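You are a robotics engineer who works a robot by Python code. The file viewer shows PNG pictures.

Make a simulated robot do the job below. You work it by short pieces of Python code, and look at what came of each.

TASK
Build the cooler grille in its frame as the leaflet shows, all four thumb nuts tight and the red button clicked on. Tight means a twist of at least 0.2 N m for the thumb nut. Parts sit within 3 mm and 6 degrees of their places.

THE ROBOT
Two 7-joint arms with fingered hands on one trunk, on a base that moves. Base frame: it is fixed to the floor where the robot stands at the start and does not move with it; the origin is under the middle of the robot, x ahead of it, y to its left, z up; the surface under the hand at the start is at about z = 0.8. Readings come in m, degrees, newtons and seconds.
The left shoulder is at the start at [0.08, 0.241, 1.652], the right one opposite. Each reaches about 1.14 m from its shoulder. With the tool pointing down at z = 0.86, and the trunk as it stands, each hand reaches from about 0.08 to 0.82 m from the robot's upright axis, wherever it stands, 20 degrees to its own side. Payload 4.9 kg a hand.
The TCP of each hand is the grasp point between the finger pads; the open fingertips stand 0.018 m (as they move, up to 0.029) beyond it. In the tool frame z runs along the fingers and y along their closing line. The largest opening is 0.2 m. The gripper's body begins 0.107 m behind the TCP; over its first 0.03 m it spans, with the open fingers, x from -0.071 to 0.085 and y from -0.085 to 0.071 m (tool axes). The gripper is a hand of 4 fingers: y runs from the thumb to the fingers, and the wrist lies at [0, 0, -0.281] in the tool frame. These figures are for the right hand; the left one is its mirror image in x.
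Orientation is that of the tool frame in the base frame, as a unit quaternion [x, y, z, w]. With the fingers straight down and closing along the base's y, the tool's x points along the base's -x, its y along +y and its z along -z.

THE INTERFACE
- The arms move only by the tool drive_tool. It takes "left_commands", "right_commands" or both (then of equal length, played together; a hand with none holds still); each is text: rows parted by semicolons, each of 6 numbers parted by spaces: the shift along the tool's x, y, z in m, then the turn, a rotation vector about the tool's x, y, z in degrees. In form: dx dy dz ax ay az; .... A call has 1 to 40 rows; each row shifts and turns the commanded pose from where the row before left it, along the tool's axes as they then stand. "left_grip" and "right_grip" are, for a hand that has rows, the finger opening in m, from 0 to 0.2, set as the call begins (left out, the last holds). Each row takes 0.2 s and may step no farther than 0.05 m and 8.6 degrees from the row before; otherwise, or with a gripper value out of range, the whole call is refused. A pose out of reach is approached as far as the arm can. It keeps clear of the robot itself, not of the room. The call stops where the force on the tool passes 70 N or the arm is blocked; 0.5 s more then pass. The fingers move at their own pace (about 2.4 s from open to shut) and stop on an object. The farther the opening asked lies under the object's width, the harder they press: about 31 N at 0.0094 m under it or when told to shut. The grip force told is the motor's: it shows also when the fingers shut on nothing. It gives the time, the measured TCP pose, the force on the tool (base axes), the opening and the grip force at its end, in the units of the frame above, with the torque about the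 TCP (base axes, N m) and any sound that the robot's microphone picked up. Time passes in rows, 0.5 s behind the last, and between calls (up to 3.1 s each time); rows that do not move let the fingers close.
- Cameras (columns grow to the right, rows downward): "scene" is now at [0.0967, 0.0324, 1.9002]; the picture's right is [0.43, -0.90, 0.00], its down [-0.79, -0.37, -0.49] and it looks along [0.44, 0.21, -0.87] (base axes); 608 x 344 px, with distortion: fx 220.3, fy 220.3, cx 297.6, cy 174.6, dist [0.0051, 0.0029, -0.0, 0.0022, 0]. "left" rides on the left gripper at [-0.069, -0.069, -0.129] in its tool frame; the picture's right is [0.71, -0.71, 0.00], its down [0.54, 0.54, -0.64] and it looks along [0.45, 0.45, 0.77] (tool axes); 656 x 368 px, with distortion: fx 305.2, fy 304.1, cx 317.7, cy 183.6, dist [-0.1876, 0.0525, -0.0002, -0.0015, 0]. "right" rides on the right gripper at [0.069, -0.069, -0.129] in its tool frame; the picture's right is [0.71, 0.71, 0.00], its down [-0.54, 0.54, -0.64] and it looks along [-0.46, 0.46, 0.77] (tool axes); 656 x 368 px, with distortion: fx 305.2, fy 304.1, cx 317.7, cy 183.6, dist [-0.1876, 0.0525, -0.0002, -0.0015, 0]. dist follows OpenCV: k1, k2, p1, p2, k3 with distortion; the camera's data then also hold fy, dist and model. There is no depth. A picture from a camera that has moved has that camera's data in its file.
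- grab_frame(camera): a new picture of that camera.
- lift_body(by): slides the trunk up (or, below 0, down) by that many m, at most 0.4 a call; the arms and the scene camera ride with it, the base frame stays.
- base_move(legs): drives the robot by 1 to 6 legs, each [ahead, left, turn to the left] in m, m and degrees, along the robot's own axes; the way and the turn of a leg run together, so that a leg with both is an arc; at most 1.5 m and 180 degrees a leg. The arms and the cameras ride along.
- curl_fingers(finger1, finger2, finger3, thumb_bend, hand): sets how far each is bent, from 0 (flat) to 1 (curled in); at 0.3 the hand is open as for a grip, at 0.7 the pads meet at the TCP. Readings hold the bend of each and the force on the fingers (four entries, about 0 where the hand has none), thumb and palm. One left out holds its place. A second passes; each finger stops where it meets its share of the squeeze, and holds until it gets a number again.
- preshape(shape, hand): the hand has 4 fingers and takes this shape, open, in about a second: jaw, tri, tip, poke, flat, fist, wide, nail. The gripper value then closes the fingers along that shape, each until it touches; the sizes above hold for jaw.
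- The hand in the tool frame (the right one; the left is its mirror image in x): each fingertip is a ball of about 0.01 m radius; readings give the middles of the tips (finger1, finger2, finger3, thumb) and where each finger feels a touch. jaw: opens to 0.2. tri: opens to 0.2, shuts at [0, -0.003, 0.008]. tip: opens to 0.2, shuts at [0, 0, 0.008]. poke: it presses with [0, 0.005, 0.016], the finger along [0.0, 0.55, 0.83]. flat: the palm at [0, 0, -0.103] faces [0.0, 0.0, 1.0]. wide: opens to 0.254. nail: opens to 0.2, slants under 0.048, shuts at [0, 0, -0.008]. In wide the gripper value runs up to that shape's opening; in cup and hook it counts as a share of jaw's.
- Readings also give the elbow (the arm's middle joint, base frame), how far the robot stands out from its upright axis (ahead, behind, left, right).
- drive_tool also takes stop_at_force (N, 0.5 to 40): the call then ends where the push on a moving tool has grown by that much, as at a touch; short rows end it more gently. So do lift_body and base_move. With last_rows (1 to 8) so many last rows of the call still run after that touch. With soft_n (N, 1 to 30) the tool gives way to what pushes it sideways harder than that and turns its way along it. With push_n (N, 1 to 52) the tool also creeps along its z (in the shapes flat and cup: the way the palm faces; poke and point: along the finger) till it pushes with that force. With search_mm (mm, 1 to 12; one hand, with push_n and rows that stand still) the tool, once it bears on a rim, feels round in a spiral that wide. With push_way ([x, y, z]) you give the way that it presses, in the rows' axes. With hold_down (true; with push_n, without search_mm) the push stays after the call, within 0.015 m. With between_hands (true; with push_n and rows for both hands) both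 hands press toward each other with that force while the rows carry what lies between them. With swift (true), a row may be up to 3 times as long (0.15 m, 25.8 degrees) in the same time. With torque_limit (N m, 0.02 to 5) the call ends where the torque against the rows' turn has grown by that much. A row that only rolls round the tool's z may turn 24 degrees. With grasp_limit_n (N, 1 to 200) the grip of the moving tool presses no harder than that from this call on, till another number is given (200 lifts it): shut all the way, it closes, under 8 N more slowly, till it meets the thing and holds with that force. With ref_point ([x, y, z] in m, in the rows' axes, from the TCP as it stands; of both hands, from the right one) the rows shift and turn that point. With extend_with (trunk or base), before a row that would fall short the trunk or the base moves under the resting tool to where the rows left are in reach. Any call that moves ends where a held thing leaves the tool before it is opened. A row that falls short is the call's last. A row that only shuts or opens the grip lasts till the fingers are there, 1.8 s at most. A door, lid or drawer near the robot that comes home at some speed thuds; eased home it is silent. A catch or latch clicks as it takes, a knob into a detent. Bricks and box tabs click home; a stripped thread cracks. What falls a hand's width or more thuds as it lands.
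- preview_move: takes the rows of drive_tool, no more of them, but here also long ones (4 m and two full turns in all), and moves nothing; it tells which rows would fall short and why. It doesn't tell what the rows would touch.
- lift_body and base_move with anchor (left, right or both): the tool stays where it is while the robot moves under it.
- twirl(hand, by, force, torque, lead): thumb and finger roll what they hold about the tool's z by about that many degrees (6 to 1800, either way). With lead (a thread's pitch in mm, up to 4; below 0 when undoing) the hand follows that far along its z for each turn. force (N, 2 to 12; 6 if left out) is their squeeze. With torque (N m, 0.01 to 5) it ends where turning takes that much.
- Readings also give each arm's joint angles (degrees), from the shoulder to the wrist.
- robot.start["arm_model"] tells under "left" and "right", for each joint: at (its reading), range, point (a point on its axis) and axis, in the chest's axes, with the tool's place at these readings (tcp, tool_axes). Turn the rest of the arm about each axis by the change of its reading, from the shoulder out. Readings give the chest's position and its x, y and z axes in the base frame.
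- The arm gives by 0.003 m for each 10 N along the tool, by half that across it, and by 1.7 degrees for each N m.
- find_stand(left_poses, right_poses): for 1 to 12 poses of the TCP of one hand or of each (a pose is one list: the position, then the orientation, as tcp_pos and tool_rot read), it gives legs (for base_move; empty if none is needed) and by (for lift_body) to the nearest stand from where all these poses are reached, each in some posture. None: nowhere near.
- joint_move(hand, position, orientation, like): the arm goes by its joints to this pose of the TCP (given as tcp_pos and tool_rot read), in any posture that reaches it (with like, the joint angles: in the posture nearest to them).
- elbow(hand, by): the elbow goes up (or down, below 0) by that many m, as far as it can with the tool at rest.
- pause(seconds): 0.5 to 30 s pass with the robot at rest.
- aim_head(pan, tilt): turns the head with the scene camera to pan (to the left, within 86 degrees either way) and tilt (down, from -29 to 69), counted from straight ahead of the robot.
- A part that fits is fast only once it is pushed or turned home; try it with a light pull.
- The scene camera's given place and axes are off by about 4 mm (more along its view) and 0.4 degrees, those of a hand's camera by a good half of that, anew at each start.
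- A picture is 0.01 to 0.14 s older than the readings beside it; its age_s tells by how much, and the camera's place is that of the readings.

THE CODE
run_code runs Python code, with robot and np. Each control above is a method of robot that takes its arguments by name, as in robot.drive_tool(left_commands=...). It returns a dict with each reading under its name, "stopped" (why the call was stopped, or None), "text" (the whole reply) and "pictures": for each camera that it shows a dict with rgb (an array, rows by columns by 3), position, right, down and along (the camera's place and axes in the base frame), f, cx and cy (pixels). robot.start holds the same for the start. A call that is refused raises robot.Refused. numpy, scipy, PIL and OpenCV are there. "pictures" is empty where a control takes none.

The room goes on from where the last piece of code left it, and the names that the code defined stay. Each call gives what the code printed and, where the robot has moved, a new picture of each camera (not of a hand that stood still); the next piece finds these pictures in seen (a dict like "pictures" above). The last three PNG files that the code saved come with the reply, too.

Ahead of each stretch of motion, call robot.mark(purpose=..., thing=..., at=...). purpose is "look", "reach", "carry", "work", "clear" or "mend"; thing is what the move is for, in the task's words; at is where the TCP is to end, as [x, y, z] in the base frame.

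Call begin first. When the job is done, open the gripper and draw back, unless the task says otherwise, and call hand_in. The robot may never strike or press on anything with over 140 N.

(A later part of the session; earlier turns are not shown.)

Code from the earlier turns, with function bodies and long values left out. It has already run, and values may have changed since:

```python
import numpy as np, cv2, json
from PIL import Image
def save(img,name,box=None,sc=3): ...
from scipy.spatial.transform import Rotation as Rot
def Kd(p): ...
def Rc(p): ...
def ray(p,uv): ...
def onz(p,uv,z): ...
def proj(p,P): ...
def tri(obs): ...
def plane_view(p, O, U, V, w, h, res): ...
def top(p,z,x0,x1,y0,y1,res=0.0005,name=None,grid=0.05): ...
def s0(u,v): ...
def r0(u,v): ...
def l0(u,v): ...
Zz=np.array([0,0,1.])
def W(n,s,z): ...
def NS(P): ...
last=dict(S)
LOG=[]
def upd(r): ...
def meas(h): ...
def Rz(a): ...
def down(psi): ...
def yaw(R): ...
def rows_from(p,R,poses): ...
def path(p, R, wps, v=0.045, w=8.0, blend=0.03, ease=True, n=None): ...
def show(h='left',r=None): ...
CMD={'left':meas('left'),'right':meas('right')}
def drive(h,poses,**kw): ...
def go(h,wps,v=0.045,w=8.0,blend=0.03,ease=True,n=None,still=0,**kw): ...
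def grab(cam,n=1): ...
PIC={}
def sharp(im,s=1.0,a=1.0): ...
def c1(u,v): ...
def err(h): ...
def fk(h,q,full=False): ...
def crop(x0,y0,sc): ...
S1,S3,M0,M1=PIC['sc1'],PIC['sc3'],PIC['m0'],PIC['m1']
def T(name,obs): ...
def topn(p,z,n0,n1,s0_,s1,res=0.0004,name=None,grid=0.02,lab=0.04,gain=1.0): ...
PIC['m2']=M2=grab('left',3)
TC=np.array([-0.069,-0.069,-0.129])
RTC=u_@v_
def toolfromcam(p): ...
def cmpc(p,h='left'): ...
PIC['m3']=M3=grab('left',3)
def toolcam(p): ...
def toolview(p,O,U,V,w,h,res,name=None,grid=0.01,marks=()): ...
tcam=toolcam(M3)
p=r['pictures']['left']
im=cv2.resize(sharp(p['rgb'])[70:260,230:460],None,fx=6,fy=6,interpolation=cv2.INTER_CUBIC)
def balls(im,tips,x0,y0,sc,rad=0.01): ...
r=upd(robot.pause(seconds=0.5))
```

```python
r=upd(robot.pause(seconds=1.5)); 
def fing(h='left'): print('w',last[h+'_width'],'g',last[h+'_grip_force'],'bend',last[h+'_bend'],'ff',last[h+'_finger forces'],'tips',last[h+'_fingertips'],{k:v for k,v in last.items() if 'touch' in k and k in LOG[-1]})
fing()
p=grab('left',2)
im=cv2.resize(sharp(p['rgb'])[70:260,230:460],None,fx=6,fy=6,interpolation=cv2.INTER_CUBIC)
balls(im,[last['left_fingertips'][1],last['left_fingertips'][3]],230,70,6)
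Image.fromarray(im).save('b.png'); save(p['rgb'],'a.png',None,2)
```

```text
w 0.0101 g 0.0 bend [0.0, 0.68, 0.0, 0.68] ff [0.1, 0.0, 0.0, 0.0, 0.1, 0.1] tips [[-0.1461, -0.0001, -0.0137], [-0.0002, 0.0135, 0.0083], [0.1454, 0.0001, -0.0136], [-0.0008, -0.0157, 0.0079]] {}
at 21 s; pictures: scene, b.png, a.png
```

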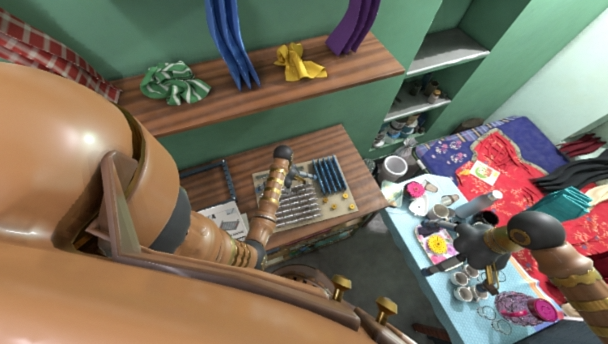

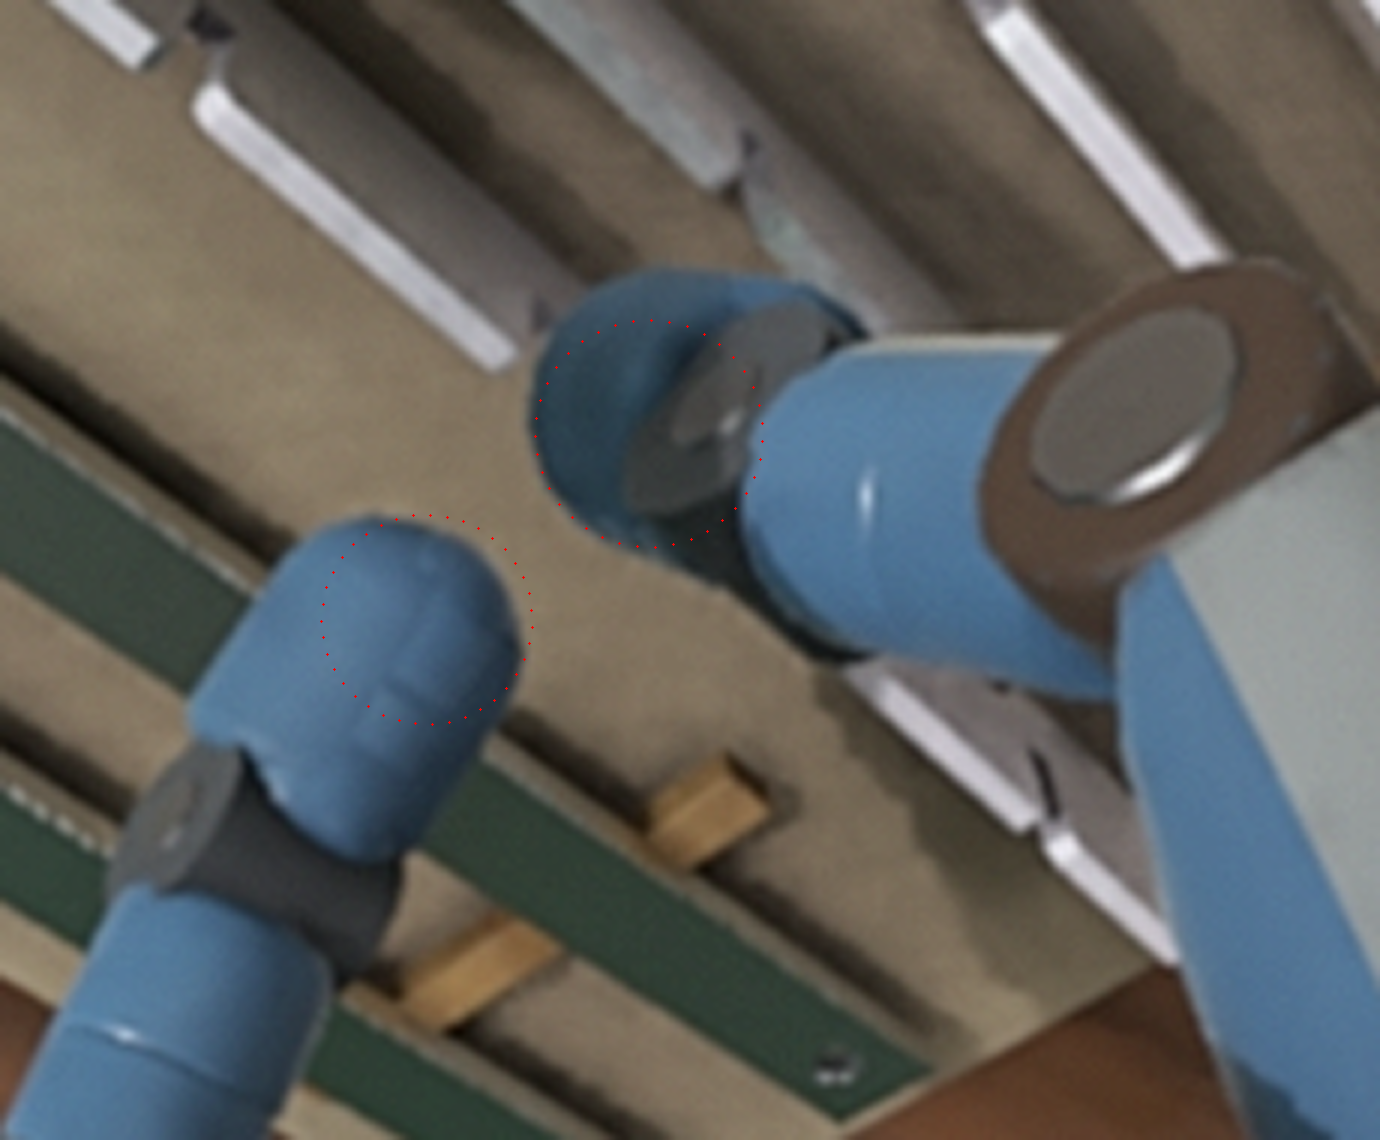

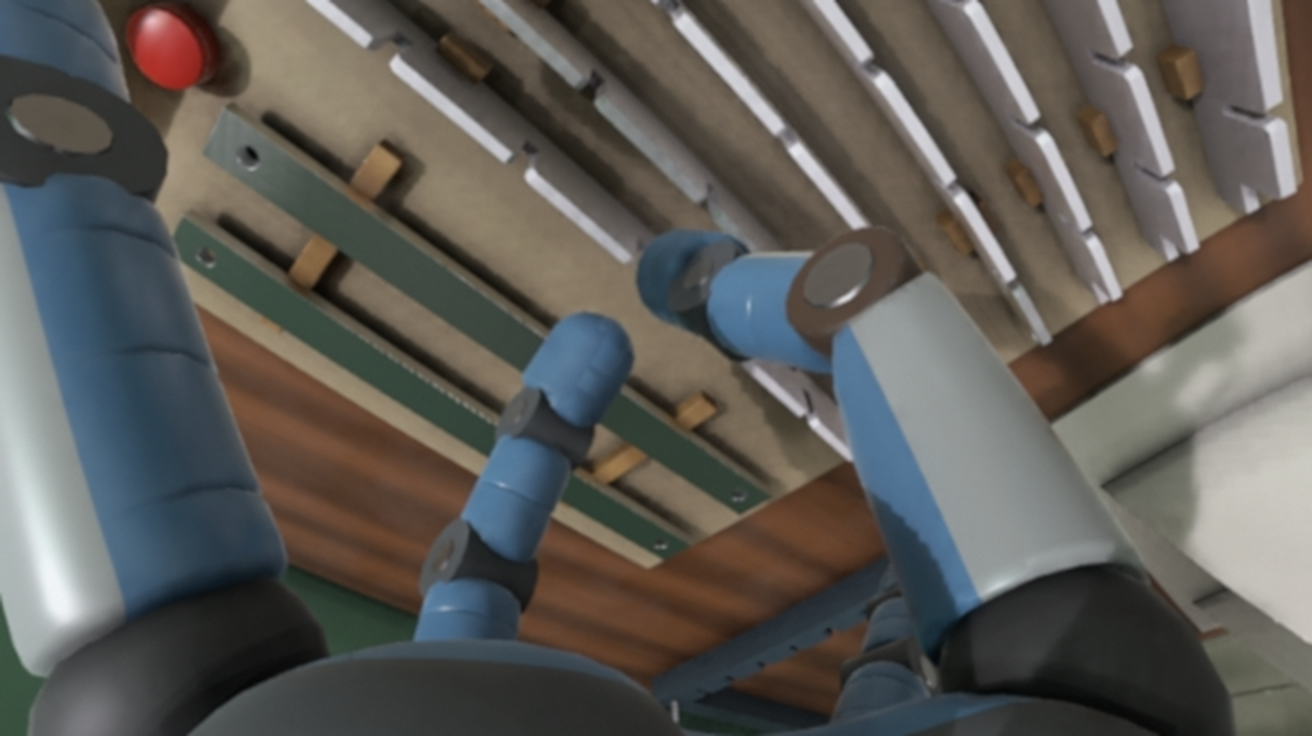

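```python
from scipy.ndimage import map_coordinates, gaussian_filter
from scipy.optimize import least_squares
PIC['m3']=M3=p
def gray(p):
    if 'g' not in p: p['g']=(p['rgb'].astype(float).mean(2)/255.)
    return p['g']
def fmask(tips_closed=True):
    m=np.zeros((368,656),np.uint8)
    polys=[[(0,0),(64,0),(70,42),(88,60),(88,102),(146,280),(166,320),(166,368),(0,368)],[(0,368),(100,345),(160,318),(260,316),(330,335),(345,368)]]
    if tips_closed:
        polys+=[[(205,322),(207,275),(245,200),(262,165),(285,148),(312,150),(325,172),(318,200),(300,235),(272,290),(265,322)],
                [(312,140),(318,120),(338,110),(375,114),(400,120),(430,108),(455,116),(468,138),(575,278),(620,330),(622,368),(405,368),(418,330),(440,275),(412,195),(360,184),(322,168)]]
    else:
        polys+=[[(178,322),(182,260),(190,232),(222,230),(228,260),(222,322)],[(408,368),(425,310),(438,275),(472,274),(478,290),(505,110),(505,60),(472,20),(472,0),(560,0),(575,45),(606,55),(616,100),(622,368)]]
    for q in polys: cv2.fillPoly(m,[np.array(q,np.int32)],1)
    m[:3]=1;m[-3:]=1;m[:,:3]=1;m[:,-3:]=1
    return m>0
MK_C,MK_O=fmask(True),fmask(False)
def edge_meas(g,mask,uv,nrm,pol,R,thr):
    t=np.arange(-R-1,R+1.01,0.25); tang=np.c_[-nrm[:,1],nrm[:,0]]
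    prof=0
    for k in (-0.7,0,0.7):
        X=uv[:,None,:]+t[None,:,None]*nrm[:,None,:]+k*tang[:,None,:]
        prof=prof+map_coordinates(g,[X[...,1],X[...,0]],order=3,mode='nearest')/3
    d=(prof[:,4:]-prof[:,:-4]); tt=t[2:-2]
    d=np.where(pol[:,None]==0,np.abs(d),d*pol[:,None])
    sc=d*np.exp(-0.5*(tt/(R*1.2))**2)
    i=np.clip(sc.argmax(1),1,len(tt)-2); a=np.arange(len(i))
    for _ in range(3):
        i=np.clip(i+(d[a,i+1]>d[a,i])*1-(d[a,i-1]>d[a,i])*1,1,len(tt)-2)
    y0,y1,y2=d[a,i-1],d[a,i],d[a,i+1]
    off=tt[i]+0.25*np.clip(0.5*(y0-y2)/np.minimum(y0-2*y1+y2,-1e-9),-1,1)
    ui=np.clip(np.round(uv+off[:,None]*nrm).astype(int),0,[g.shape[1]-1,g.shape[0]-1])
    ok=(y1>thr)&(np.abs(off)<R)&~mask[ui[:,1],ui[:,0]]&(uv[:,0]>2)&(uv[:,1]>2)&(uv[:,0]<g.shape[1]-3)&(uv[:,1]<g.shape[0]-3)
    return off,ok
def fit_edges(views,model,x0,prior,Rs=(4,3,2,1.5),thr=0.03,sig=0.25):
    # views: list of (gray,mask); model(x,i)->(uv, uv of a point a bit along the edge, uv of a point a bit outward, polarity outward, weight)
    x=np.array(x0,float)
    for R in Rs:
        ms=[]
        for i,(g,mask) in enumerate(views):
            uv,ut,uo,pol,wt=model(x,i); tg=ut-uv; tg/=np.linalg.norm(tg,axis=1)[:,None]+1e-12
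            n=np.c_[-tg[:,1],tg[:,0]]; n*=np.sign(((uo-uv)*n).sum(1))[:,None]
            off,ok=edge_meas(g,mask,uv,n,pol,R,thr); ms.append((uv+off[:,None]*n,n,ok,wt))
        def res(x): return np.concatenate([(((model(x,i)[0]-q)*n).sum(1)*wt)[ok]/sig for i,(q,n,ok,wt) in enumerate(ms)]+[prior(x)])
        s=least_squares(res,x,loss='soft_l1',f_scale=1.5,max_nfev=25); x=s.x
    rr=[(((model(x,i)[0]-q)*n).sum(1))[ok] for i,(q,n,ok,wt) in enumerate(ms)]
    cov=np.linalg.pinv(s.jac.T@s.jac)
    return x,np.sqrt(np.diag(cov)),[(len(a),round(float(np.median(np.abs(a))),2)) for a in rr],ms
def campose(p,d):
    # d: shift (mm, base) and turn (deg, base) about the TCP
    t,R=toolfromcam(p); Q=Rot.from_rotvec(d[3:6],degrees=True).as_matrix()
    q=dict(p); q['position']=t+d[:3]*1e-3+Q@(p['position']-t); q['right'],q['down'],q['along']=(Q@Rc(p)).T; return q
def slat_top(sp,so,th,Lb):
    # top faces of a long slat in its own axes (x along, y across), mm
    E=[]
    ends=[-Lb]+[v for j in range(-2,3) for v in (j*sp-so/2,j*sp+so/2)]+[Lb]
    for a,b in zip(ends[::2],ends[1::2]):
        for f in np.linspace(0.15,0.85,5):
            for sg in (-1,1): E.append((a+f*(b-a),sg*th/2,1,0,0,sg,0.6))
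        E.append((a,0,0,1,-1,0,1.0));E.append((b,0,0,1,1,0,1.0))
    return np.array(E)
def mk_model(cam,P,Tn,On,pol,wt):
    return proj(cam,P),proj(cam,P+Tn*5e-4),proj(cam,P+On*5e-4),pol,wt
def axes(deg): a=np.radians(deg); return np.array([-np.sin(a),np.cos(a),0]),np.array([np.cos(a),np.sin(a),0])
pics=[M0,M1,M2,M3]; views=[(gray(q),m) for q,m in zip(pics,[MK_O,MK_O,MK_O,MK_C])]
def model(x,i):
    sp,so,th,Lb,z,az=x[:6]; ex,ey=axes(az); E=slat_top(sp,so,th,Lb); cam=campose(pics[i],x[20+6*i:26+6*i])
    P=np.concatenate([W(0.7513,0.250,0)+(ex*(x[6+k]+E[:,:1])+ey*(x[13+k]-30*k+E[:,1:2])+Zz*z)*1e-3 for k in range(7)])
    E=np.tile(E,(7,1))
    return mk_model(cam,P,ex*E[:,2:3]+ey*E[:,3:4],ex*E[:,4:5]+ey*E[:,5:6],-np.ones(len(E)),E[:,6])
x0=np.r_[47.8,7,3.5,132.5,842,7.08,np.zeros(14),np.zeros(24)]
x0[20:23]=W(-2.5,2.5,0);x0[26:29]=W(-1,2,0);x0[32:35]=W(1,1,0);x0[38:41]=W(0,-1.3,0)
sg=np.r_[1,2,1,3,5,1,np.ones(14)*3,np.tile([1,1,1,.25,.25,.25],4)]
xm=x0.copy();xm[20:]=0
x,sd,st,ms=fit_edges(views,model,x0,lambda x:(x-xm)/sg,Rs=(2.5,2,1.5))
np.set_printoptions(suppress=True,linewidth=160)
print(st);print(x[:6].round(2),sd[:6].round(2));print(x[6:13].round(2),x[13:20].round(2));print(x[20:].reshape(-1,6).round(2))
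XS=x.copy()
```

```text
[(502, 0.2), (349, 0.11), (217, 0.11), (211, 0.22)]
[ 47.68   5.43   4.36 131.3  842.25   7.05] [0.2  0.06 0.03 0.54 1.29 0.13]
[-0.96 -0.78 -0.8  -0.81 -0.7  -0.81 -0.77] [-0.04  0.09  0.13  0.2   0.32  0.4   0.55]
[[-1.31  2.85  0.4  -0.14  0.22  0.08]
 [-0.66  0.12 -0.17  0.08  0.16  0.14]
 [ 1.41  0.06  0.24  0.05  0.18  0.13]
 [ 0.31 -1.16 -0.49  0.03  0.23  0.21]]
at 21 s; pictures: none, as the robot has not moved
```

```python
exM,eyM=axes(7.05); PSI_M=7.05-90
G7=W(0.752,0.250,0.845)
r=go('left',[(G7+eyM*0.002+Zz*0.018,down(PSI_M)),(G7+eyM*0.002,down(PSI_M))],v=0.008,blend=0.005,stop_at_force=3); show(); fing(); print(r['text'][:700])
PIC['m4']=M4=grab('left',2); cmpc(M4)
save(sharp(M4['rgb']),'b.png',(200,30,480,260),4.5)
```

```text
left t 23.4 stop None p [0.6814 0.4067 0.843 ] ns [0.7533 0.2496 0.843 ] yaw -82.9 z [ 0.  0. -1.] F [-0.6, 0.7, 0.4] T [0.04, 0.0, 0.0] w 0.0101 g 0.0 j [85.0, -1.9, -74.7, 85.2, -1.7, -84.5, 29.8] elb [0.42  0.489 1.208]
w 0.0101 g 0.0 bend [0.0, 0.68, 0.0, 0.68] ff [0.1, 0.0, 0.1, 0.1, 0.0, 0.0] tips [[-0.1461, -0.0001, -0.0137], [-0.0002, 0.0135, 0.0083], [0.1454, 0.0001, -0.0136], [-0.0008, -0.0157, 0.0079]] {}
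time_s: 23.4
left_tcp_pos: [0.6814, 0.4067, 0.843]
left_tool_rot: [0.662, 0.749, 0.0, 0.0]
left_ft_force: [-0.6, 0.7, 0.4]
left_torque: [0.04, 0.0, 0.0]
left_width: 0.0101
left_grip_force: 0.0
left_shape: tip
left_bend: [0.0, 0.68, 0.0, 0.68]
left_finger forces: [0.1, 0.0, 0.1, 0.1, 0.0, 0.0]
left_fingertips: [[-0.1461, -0.0001, -0.0137], [-0.0002, 0.0135, 0.0083], [0.1454, 0.0001, -0.0136], [-0.0008, -0.0157, 0.0079]]
left_joint angles: [85.0, -1.9, -74.7, 85.2, -1.7, -84.5, 29.8]
left_elbow: [0.3041, 0.5688, 1.2079]
right_tcp_pos: [0.2327, -0.0942, 1.1497]
right_tool_rot: [0.557, 0.83, -0.001, 0.001]
right_ft_force: [0.4, 0.4, -0.7]
right_torque: [-0.03, -0.02, -0.02]
right_width: 0.1999
r
cam-cmd [-0.3  1.5 -0.1] [ 0.05 -0.16  0.07] meas-cam [-0.4 -1.8 -1.9] [-0.05  0.16 -0.07]
at 23 s; pictures: scene, left, b.png
```

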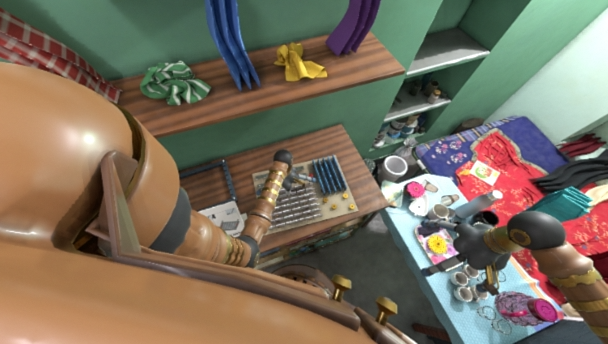

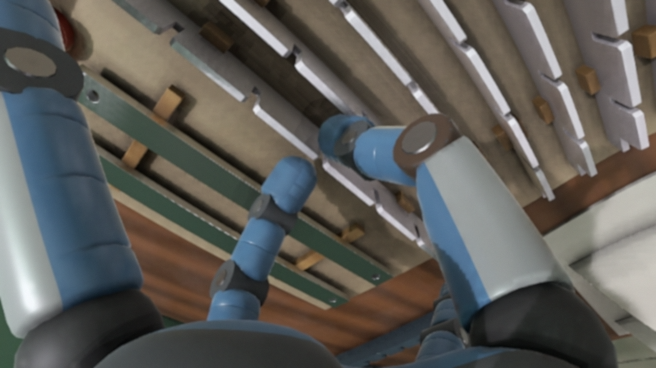

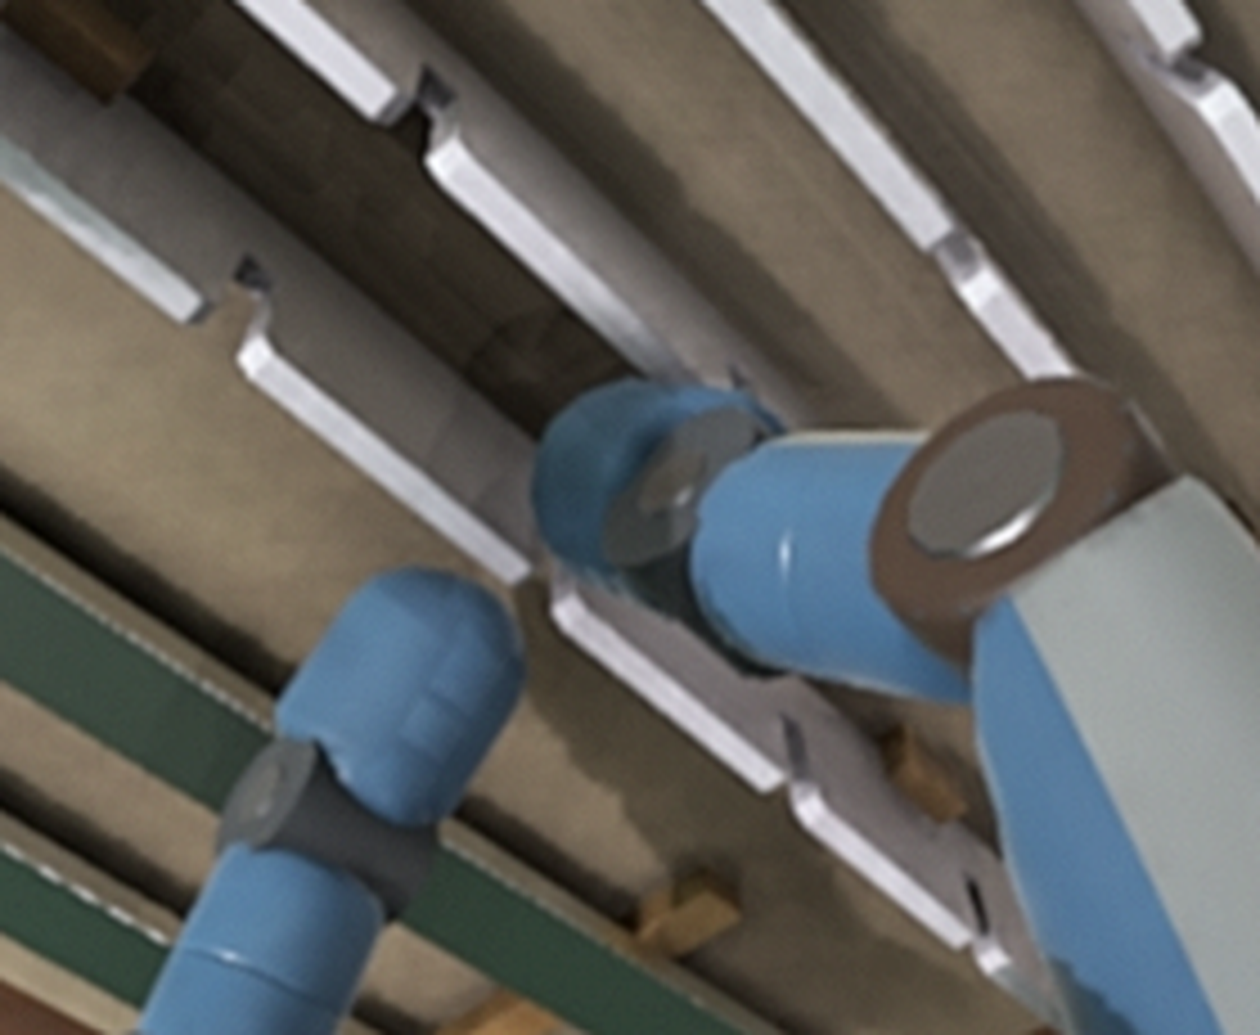

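```python
pics=[M1,M2,M3,M4]; views=[(gray(q),m) for q,m in zip(pics,[MK_O,MK_O,MK_C,MK_C])]
x0=XS.copy(); x0[20:38]=XS[26:44]; x0[38:44]=[0,-1.3,0,0.05,0.2,0.15]
xm=x0.copy(); xm[20:]=np.tile([0,0,0,0.05,0.2,0.14],4)
x,sd,st,ms=fit_edges(views,model,x0,lambda x:(x-xm)/sg,Rs=(4,2.5,2,1.5))
print(st);print(x[:6].round(2),sd[:6].round(2));print(x[6:13].round(2),x[13:20].round(2));print(x[20:].reshape(-1,6).round(2))
ex,ey=axes(x[5]); c=W(0.7513,0.250,0)+(ex*x[6]+ey*x[13]+Zz*x[4])*1e-3
for i in (2,3):
    t,R=toolfromcam(campose(pics[i],x[20+6*i:26+6*i])); print('slat top centre in tool',(R.T@(c-t)*1e3).round(2),'dir',(R.T@ex).round(4),'tool',NS(t).round(4))
XS=x.copy()
```

```text
[(349, 0.17), (216, 0.1), (211, 0.11), (186, 0.14)]
[ 47.55   5.59   4.18 130.98 843.02   7.08] [0.21 0.06 0.03 0.58 1.11 0.13]
[-0.78 -0.57 -0.5  -0.53 -0.34 -0.34 -0.24] [-0.75 -0.48 -0.36 -0.21 -0.01  0.1   0.26]
[[-0.11  0.55 -0.08  0.05  0.36  0.16]
 [ 1.08  0.41  0.15  0.1   0.29  0.16]
 [-0.11 -0.77 -0.33  0.01  0.35  0.23]
 [-0.29 -0.46  0.23  0.06  0.34  0.06]]
slat top centre in tool [-0.25  0.33 37.53] dir [1.     0.0018 0.0014] tool [0.7503 0.2495 0.8806]
slat top centre in tool [-1.9  -3.01  2.15] dir [1.     0.0017 0.0022] tool [0.7537 0.2509 0.8452]
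at 23 s; pictures: none, as the robot has not moved
```

```python
G7=W(0.752,0.250,0.844)-eyM*0.0005-exM*0.0005
r=go('left',[(G7,down(PSI_M))],n=2,still=5,left_grip=0.0); show(); fing(); print([l for l in r['text'].split('\n') if 'touch' in l or 'mean' in l or 'sound' in l])
PIC['m5']=M5=grab('left',2); cmpc(M5)
save(sharp(M5['rgb']),'b.png',(200,30,480,260),4.5)
```

```text
left t 24.9 stop None p [0.6786 0.4055 0.8436] ns [0.7503 0.249  0.8436] yaw -82.9 z [ 0.003  0.003 -1.   ] F [1.5, 0.5, 0.8] T [0.11, -0.04, -0.01] w 0.0 g 30.8 j [85.1, -2.8, -74.0, 85.4, -2.8, -84.4, 29.1] elb [0.413 0.487 1.206]
w 0.0 g 30.8 bend [0.15, 0.7, 0.15, 0.71] ff [3.7, 29.4, 3.2, 0.0, 28.2, 0.0] tips [[-0.1325, -0.0002, -0.0032], [0.0004, 0.0091, 0.008], [0.1323, -0.0004, -0.0022], [0.0002, -0.0082, 0.0066]] {'left_touch': [[-0.1269, -0.0003, 0.0027], [0.0005, 0.0029, 0.0082], [0.1309, -0.0002, 0.0056], [0.0013, -0.001, 0.0064]]}
['left_mean force: [0.56, 0.31, -0.11]', 'left_touch: [[-0.1269, -0.0003, 0.0027], [0.0005, 0.0029, 0.0082], [0.1309, -0.0002, 0.0056], [0.0013, -0.001, 0.0064]]', 'right_mean force: [0.1, -0.03, 0.1]']
cam-cmd [-0.7  1.  -0.5] [ 0.21 -0.26 -0.02] meas-cam [-0.3 -1.8  0.1] [-0.04  0.11  0.03]
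at 25 s; pictures: scene, left, b.png
```

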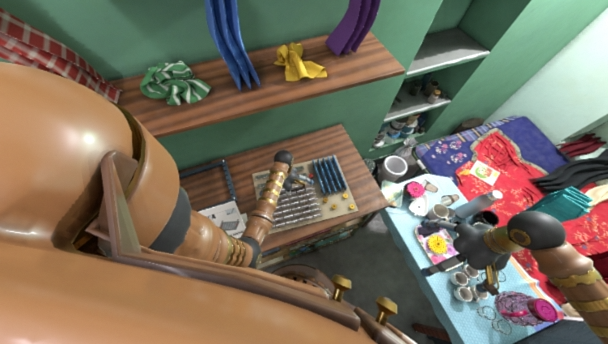

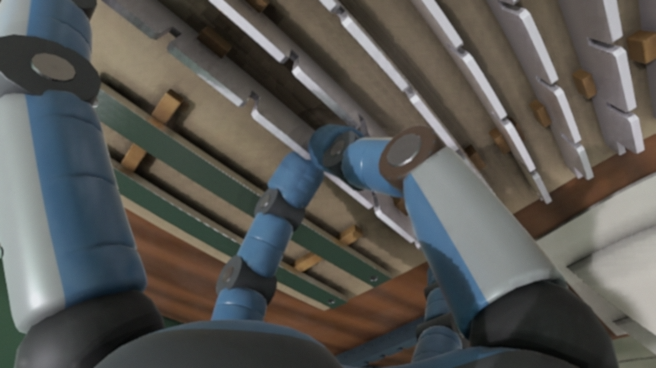

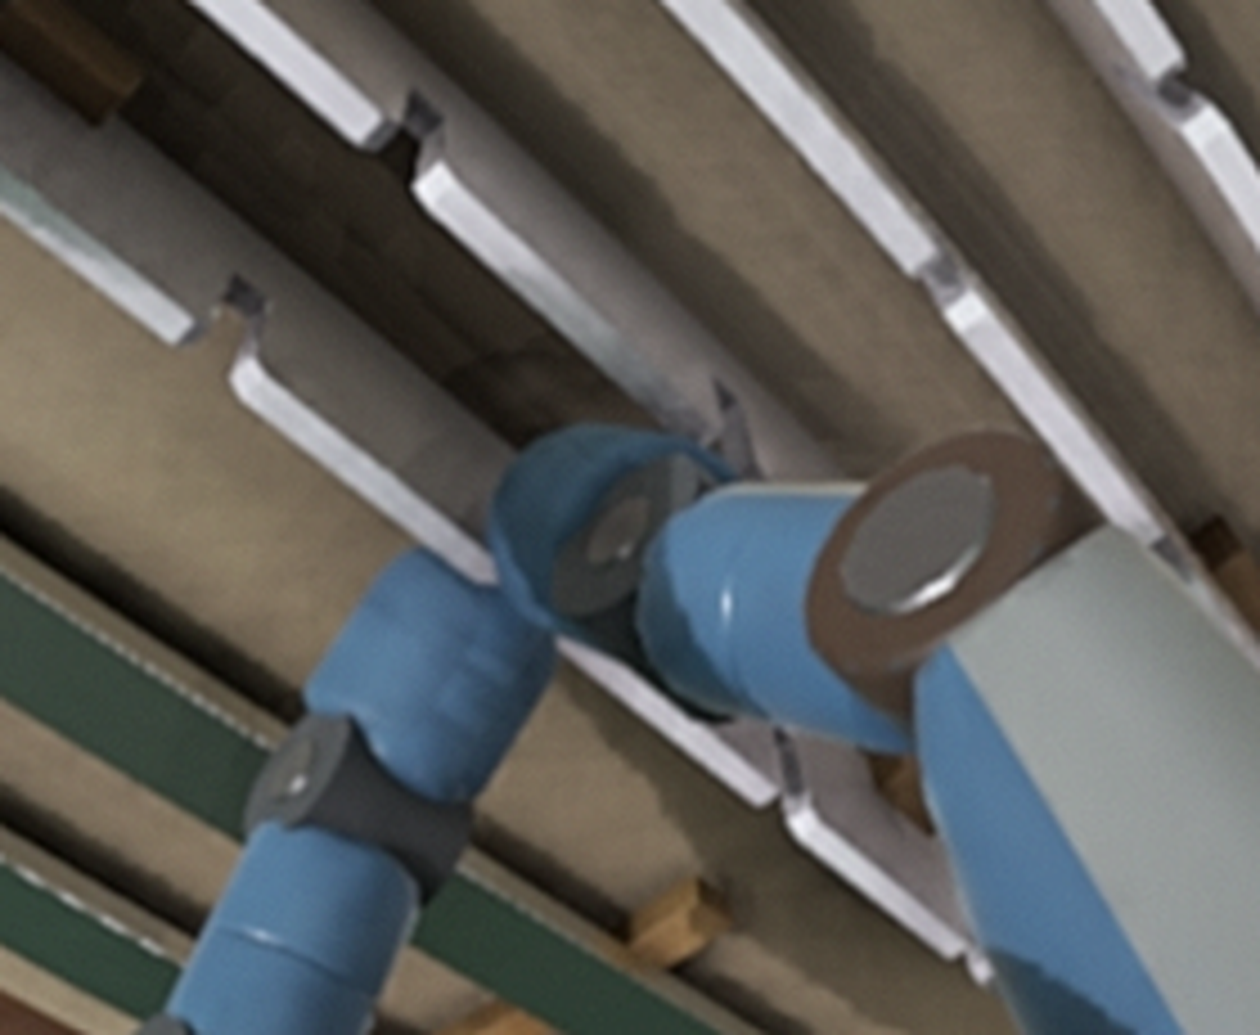

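```python
robot.mark(purpose='carry',thing='first long slat',at=list(W(1.02,0.677,0.845)))
def lines(r,*keys): print([l for l in r['text'].split('\n') if any(k in l for k in keys+('sound','stop','held','left the')) and not l.startswith('right')])
r=go('left',[(G7+Zz*0.06,down(PSI_M))],v=0.012,still=2); show(); fing(); lines(r,'mean')
PIC['h1']=H1=grab('left',2); cmpc(H1)
save(sharp(H1['rgb']),'b.png',(60,0,480,280),3.4)
```

```text
left t 26.8 stop None p [0.6787 0.4061 0.9034] ns [0.7505 0.2496 0.9034] yaw -82.9 z [ 0.001 -0.001 -1.   ] F [-0.3, 0.8, -0.4] T [0.0, -0.04, -0.02] w 0.0 g 31.1 j [86.1, -6.3, -71.8, 94.8, -5.9, -92.5, 25.3] elb [0.396 0.471 1.208]
w 0.0 g 31.1 bend [0.15, 0.7, 0.16, 0.71] ff [4.7, 27.9, 3.9, 0.1, 27.8, 0.0] tips [[-0.1325, -0.0002, -0.0032], [0.0004, 0.0091, 0.008], [0.1298, -0.0002, -0.0005], [0.0002, -0.0082, 0.0066]] {'left_touch': [[-0.1279, -0.0004, 0.0031], [-0.0005, 0.0023, 0.008], [0.1303, 0.0004, 0.0067], [0.0007, -0.0023, 0.007]]}
['left_mean force: [0.21, -0.11, -0.03]']
cam-cmd [-0.2 -0.9  0.5] [-0.08 -0.24 -0.03] meas-cam [-0.7  0.8 -1.1] [0.01 0.16 0.04]
at 27 s; pictures: scene, left, b.png
```

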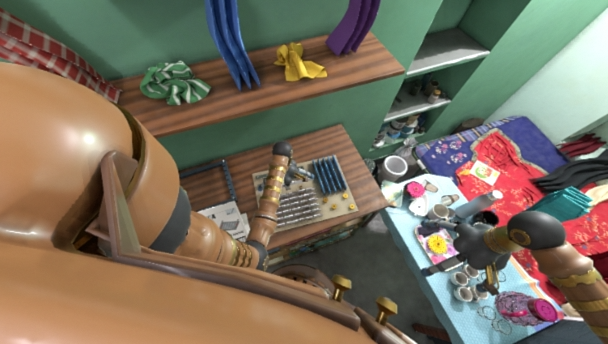

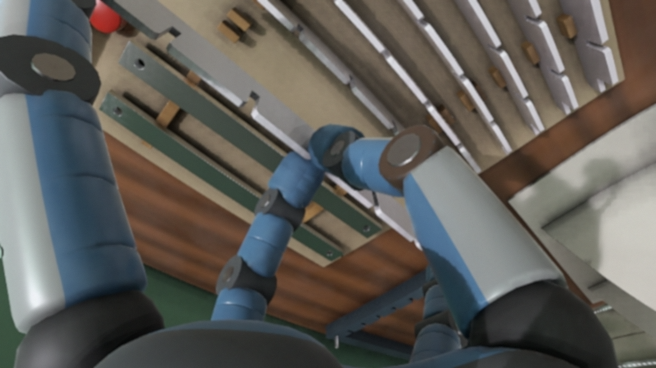

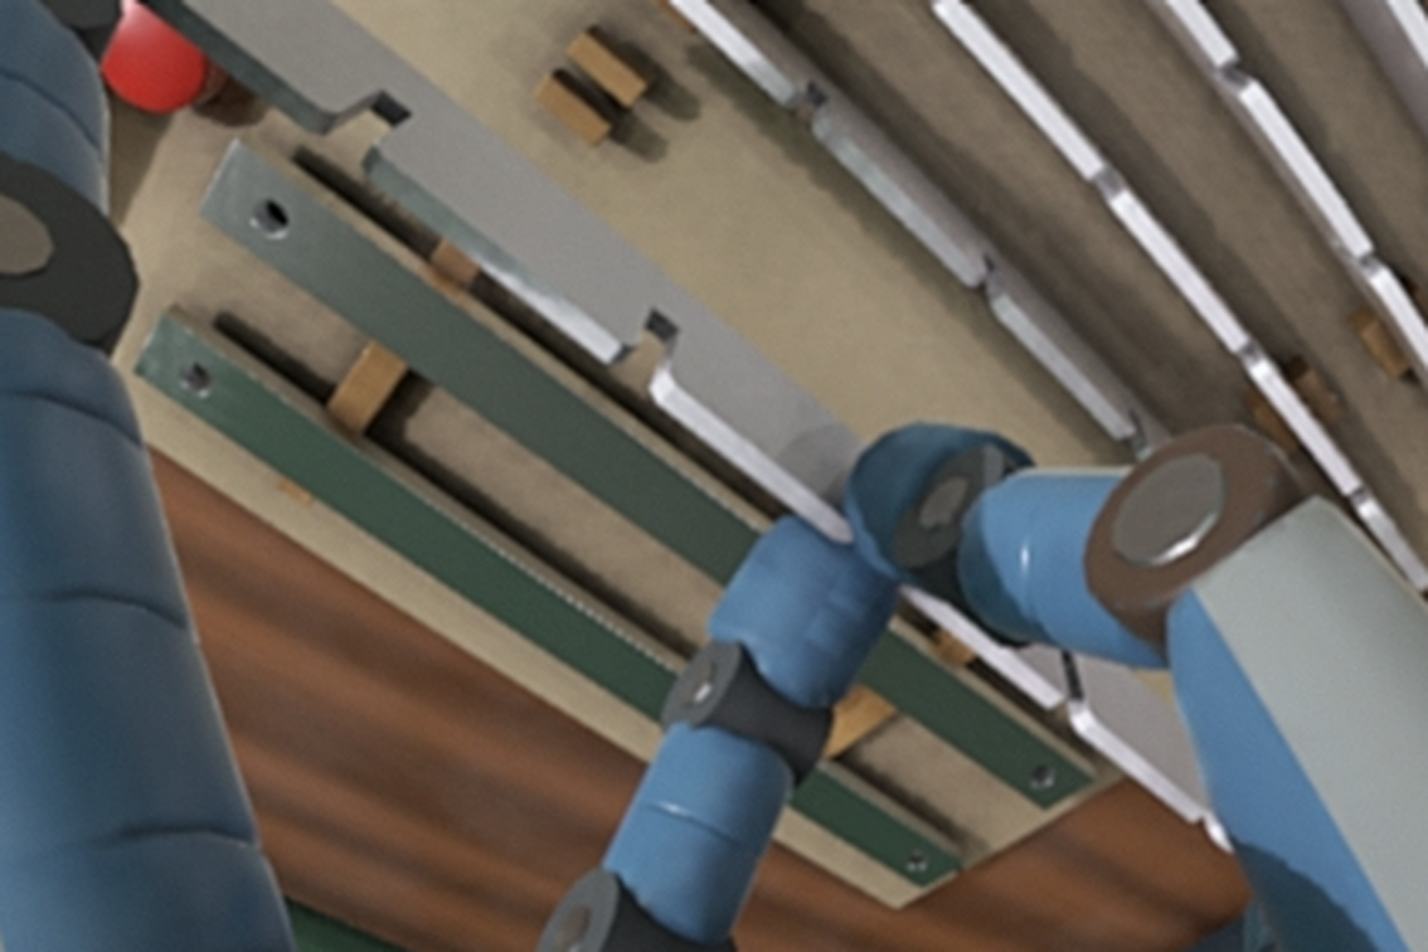

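```python
toolview(H1,[-0.14,-0.0025,-0.01],[1,0,0],[0,0,1],0.28,0.06,0.0002,'a.png')
toolview(H1,[-0.14,-0.03,0.003],[1,0,0],[0,1,0],0.28,0.06,0.0002,'b.png')
toolview(M5,[-0.14,-0.03,0.003],[1,0,0],[0,1,0],0.28,0.06,0.0002,'c.png')
ims=[np.array(Image.open(f)) for f in ('a.png','b.png','c.png')]
Image.fromarray(np.vstack(ims)).save('d.png')
import os
for f in ('a.png','b.png','c.png'): os.remove(f)
```

```text
at 27 s; pictures: d.png
```

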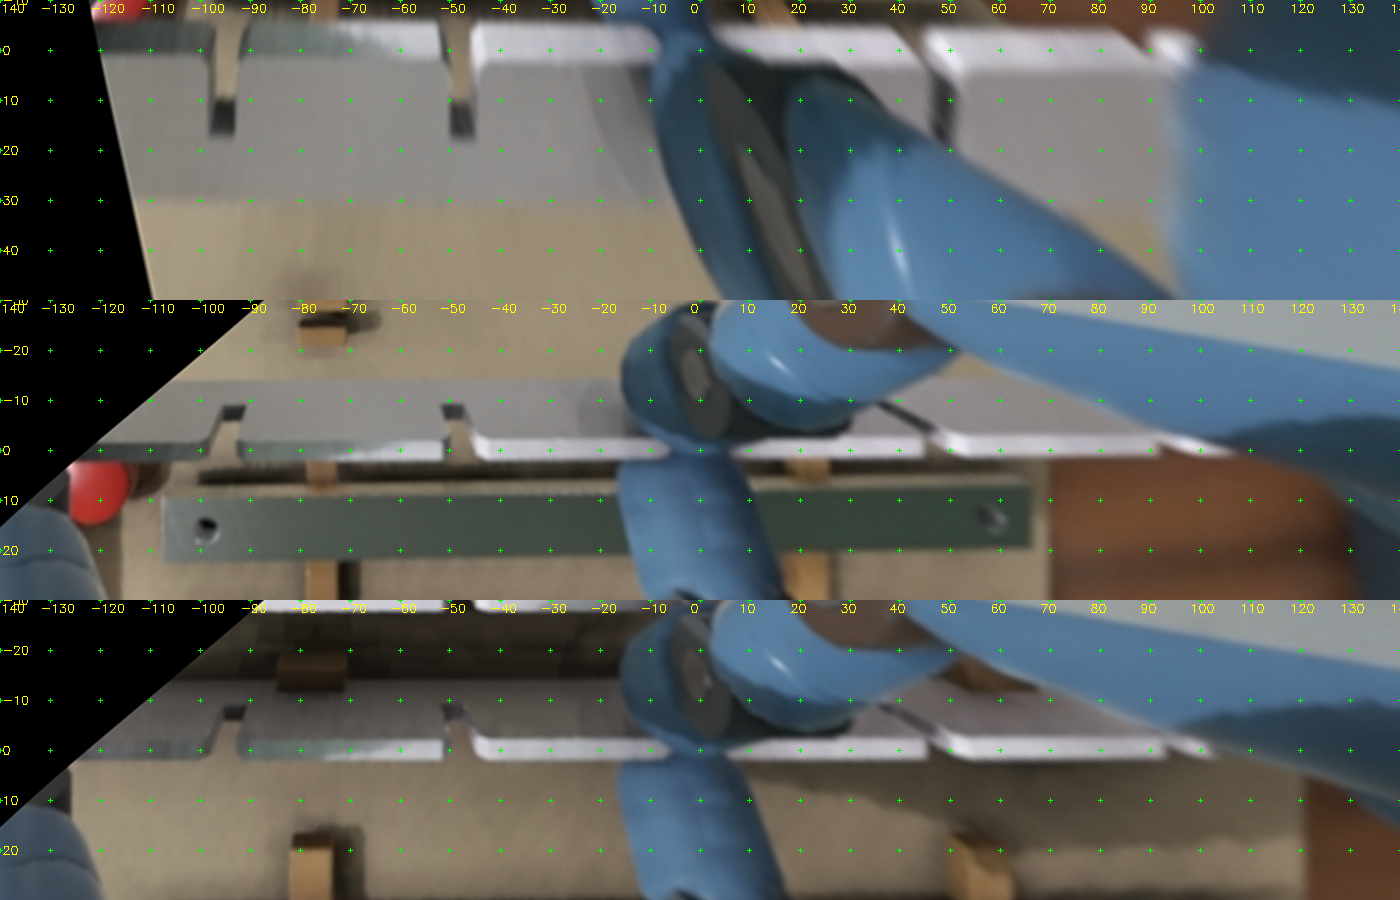

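```python
M1c=campose(M1,XS[20:26]); M2c=campose(M2,XS[26:32])
topn(M1c,0.826,0.76,1.09,0.48,0.88,0.0003,'a.png',gain=2.2)
topn(M2c,0.826,0.76,1.09,0.48,0.62,0.0003,'b.png',gain=2.2)
```

```text
at 27 s; pictures: a.png, b.png
```

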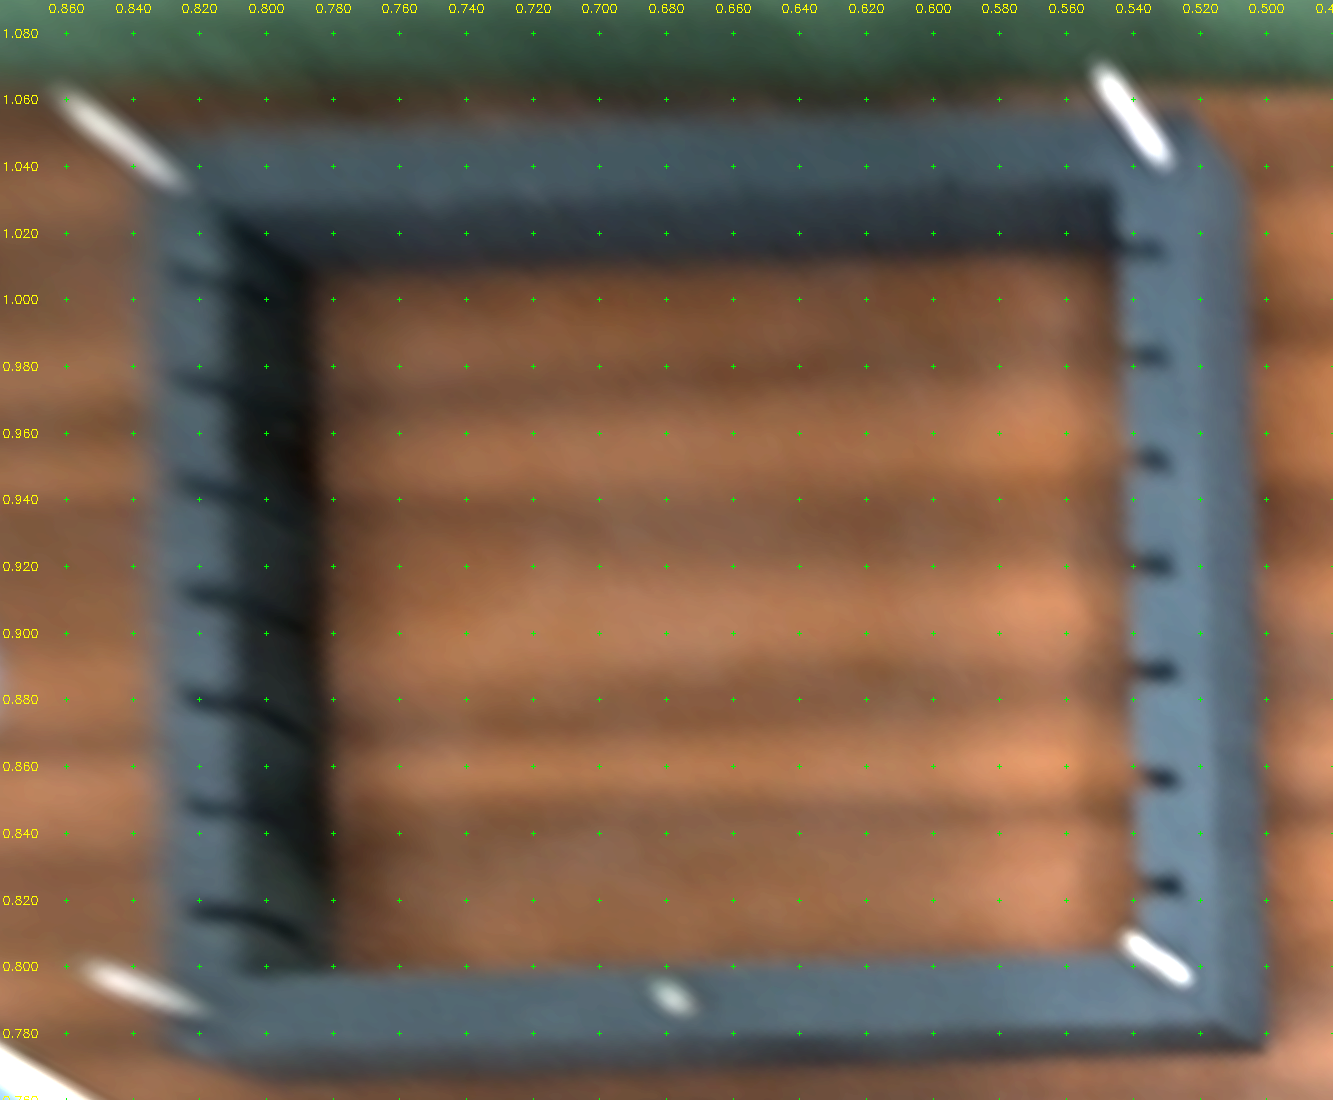

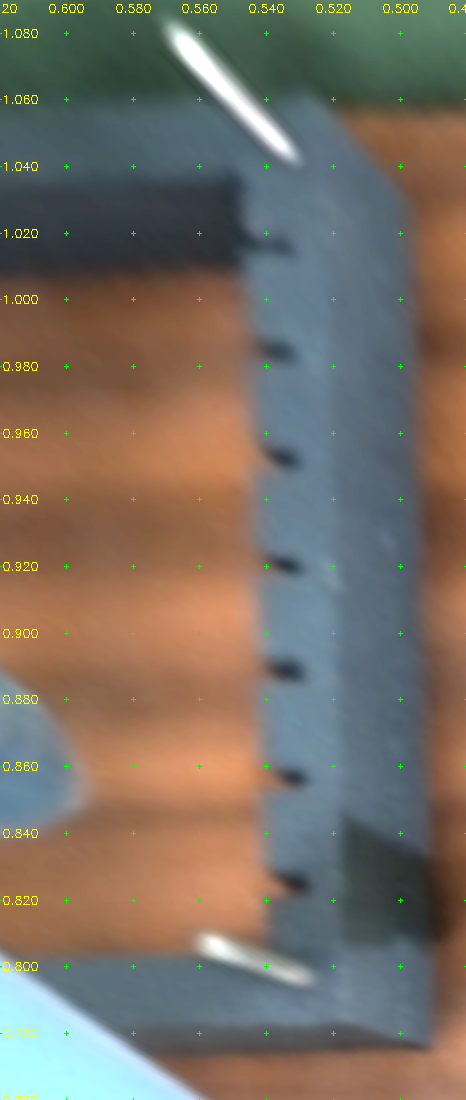

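```python
def fmask2():
    m=np.zeros((368,656),np.uint8)
    for q in [[(0,0),(98,0),(92,40),(105,80),(104,110),(142,280),(166,320),(166,368),(0,368)],[(0,368),(100,345),(160,318),(260,316),(330,335),(345,368)],
              [(208,322),(213,270),(250,200),(265,168),(290,147),(312,150),(329,180),(318,205),(305,235),(280,290),(272,322)],
              [(304,145),(312,128),(332,120),(362,125),(385,134),(415,121),(438,130),(445,146),(575,278),(620,330),(622,368),(405,368),(418,330),(424,262),(402,200),(355,194),(318,175)]]:
        cv2.fillPoly(m,[np.array(q,np.int32)],1)
    m[:3]=1;m[-3:]=1;m[:,:3]=1;m[:,-3:]=1
    return m>0
MK_G=fmask2()
def camat(p,R):
    q={k:M1[k] for k in ('f','fy','cx','cy','dist')}; q['position']=p+R@TC; q['right'],q['down'],q['along']=(R@RTC).T; return q
def band(pts):
    m=np.zeros((368,656),np.uint8); tc=toolcam(M1)
    xs=np.linspace(-0.15,0.15,40)
    a=proj(tc,np.c_[xs,np.full(40,pts[0][0]),np.full(40,pts[0][1])]);b=proj(tc,np.c_[xs,np.full(40,pts[1][0]),np.full(40,pts[1][1])])
    cv2.fillPoly(m,[np.vstack([a,b[::-1]]).round().astype(np.int32)],1); return m>0
MK_S=MK_G|band([(0.004,0.002),(-0.004,0.036)])
FC=W(0.916,0.675,0.827); FAZ=14.1; exF,eyF=axes(FAZ)
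def vis(p,R):
    c=camat(p,R); out=''
    for sx in (-1,1):
        for j in range(-3,4):
            uv=proj(c,FC+exF*sx*0.142+eyF*j*0.032).round().astype(int)
            out+='o' if 0<=uv[0]<656 and 0<=uv[1]<368 and not MK_S[uv[1],uv[0]] else '.'
        out+=' '
    return out
for n in (0.88,0.94,1.0):
    print(n,[ (s,vis(W(n,s,0.90),down(FAZ-90))) for s in (0.42,0.48,0.54,0.60,0.675)])
for z in (0.9,0.88,0.865,0.85): print(z,[vis(FC*[1,1,0]+eyF*j*0.032+Zz*z,down(FAZ-90)) for j in range(-3,4)])
```

```text
0.88 [(0.42, 'o...ooo ....... '), (0.48, 'oo..... ......o '), (0.54, 'ooo.ooo .....oo '), (0.6, '.oo.ooo ....ooo '), (0.675, '....o.. o...ooo ')]
0.94 [(0.42, 'oo...oo o...... '), (0.48, 'ooo.... oo..... '), (0.54, '.ooo..o oo..... '), (0.6, '...oo.o oo....o '), (0.675, '......o ooo...o ')]
1.0 [(0.42, 'oooo... ooo.... '), (0.48, '.oooo.. oooo... '), (0.54, '...ooo. oooo... '), (0.6, '.....o. oooo... '), (0.675, '....... oooo... ')]
0.9 ['..o.... ..ooooo ', '...o... ...oooo ', '....o.. o...ooo ', '.....o. oo...oo ', '......o ooo...o ', '....... oooo... ', '....... ooooo.. ']
0.88 ['....... ..ooooo ', '....... ...oooo ', '....... o...ooo ', '....... oo...oo ', '....... ooo...o ', '....... oooo... ', '....... ooooo.. ']
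0.865 ['....... .oooooo ', '....... ..ooooo ', '....... o..oooo ', '....... oo..ooo ', '....... ooo..oo ', '....... oooo..o ', '....... .oooo.. ']
0.85 ['....... .ooooo. ', '....... ..ooooo ', '....... o..oooo ', '....... oo..ooo ', '....... ooo..oo ', '....... oooo..o ', '....... .oooo.. ']
at 27 s; pictures: none, as the robot has not moved
```

```python
r=go('left',[(W(0.89,0.43,0.90),down(-78))]); show(); fing(); lines(r)
PIC['f1']=F1=grab('left',3); cmpc(F1); C1=CMD['left']
if not r['stopped']:
    r=go('left',[(W(0.985,0.53,0.895),down(FAZ-90))]); show(); fing(); lines(r)
    PIC['f2']=F2=grab('left',3); cmpc(F2); C2=CMD['left']
def br(im,g=1.6): return np.clip(255*(im/255.)**(1/g),0,255).astype(np.uint8)
save(br(F1['rgb']),'a.png',None,2);save(br(F2['rgb']),'b.png',None,2)
```

```text
left t 28.6 stop None p [0.7761 0.6126 0.8998] ns [0.8903 0.4301 0.8998] yaw -78.2 z [ 0.003  0.    -1.   ] F [-0.6, 0.9, -0.1] T [0.01, 0.02, -0.02] w 0.0 g 31.5 j [86.8, 9.9, -60.2, 86.1, 8.6, -90.8, 17.9] elb [0.494 0.557 1.213]
w 0.0 g 31.5 bend [0.15, 0.7, 0.16, 0.71] ff [4.6, 27.8, 3.8, 0.0, 27.9, 0.0] tips [[-0.1325, -0.0002, -0.0032], [0.0004, 0.0091, 0.008], [0.1298, -0.0002, -0.0005], [0.0002, -0.0082, 0.0066]] {'left_touch': [[-0.1273, -0.0006, 0.0028], [-0.0001, 0.0016, 0.0082], [0.1301, 0.0, 0.0066], [-0.0002, -0.0027, 0.0074]]}
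[]
cam-cmd [-0.   1.5  1.4] [ 0.01 -0.13 -0.34] meas-cam [ 0.3 -1.3 -1.6] [ 0.01 -0.03  0.11]
left t 30.4 stop None p [0.845  0.7312 0.896 ] ns [0.9832 0.531  0.896 ] yaw -76.0 z [ 0.003  0.    -1.   ] F [-0.3, -0.5, -0.3] T [0.03, -0.01, 0.02] w 0.0 g 31.1 j [82.2, 24.4, -55.4, 69.8, 20.0, -84.4, 15.5] elb [0.582 0.615 1.254]
w 0.0 g 31.1 bend [0.15, 0.7, 0.16, 0.71] ff [4.5, 27.9, 3.7, 0.0, 27.7, 0.0] tips [[-0.1325, -0.0002, -0.0032], [0.0004, 0.0091, 0.008], [0.1298, -0.0002, -0.0005], [0.0002, -0.0082, 0.0066]] {'left_touch': [[-0.1272, -0.0001, 0.003], [0.0002, 0.0017, 0.0085], [0.1305, 0.0002, 0.0073], [-0.0001, -0.0017, 0.0072]]}
[]
cam-cmd [-1.1  2.4 -0.1] [-0.02 -0.19 -0.12] meas-cam [-0.8 -1.9  1.1] [ 0.04  0.03 -0.01]
at 30 s; pictures: scene, left, a.png, b.png
```

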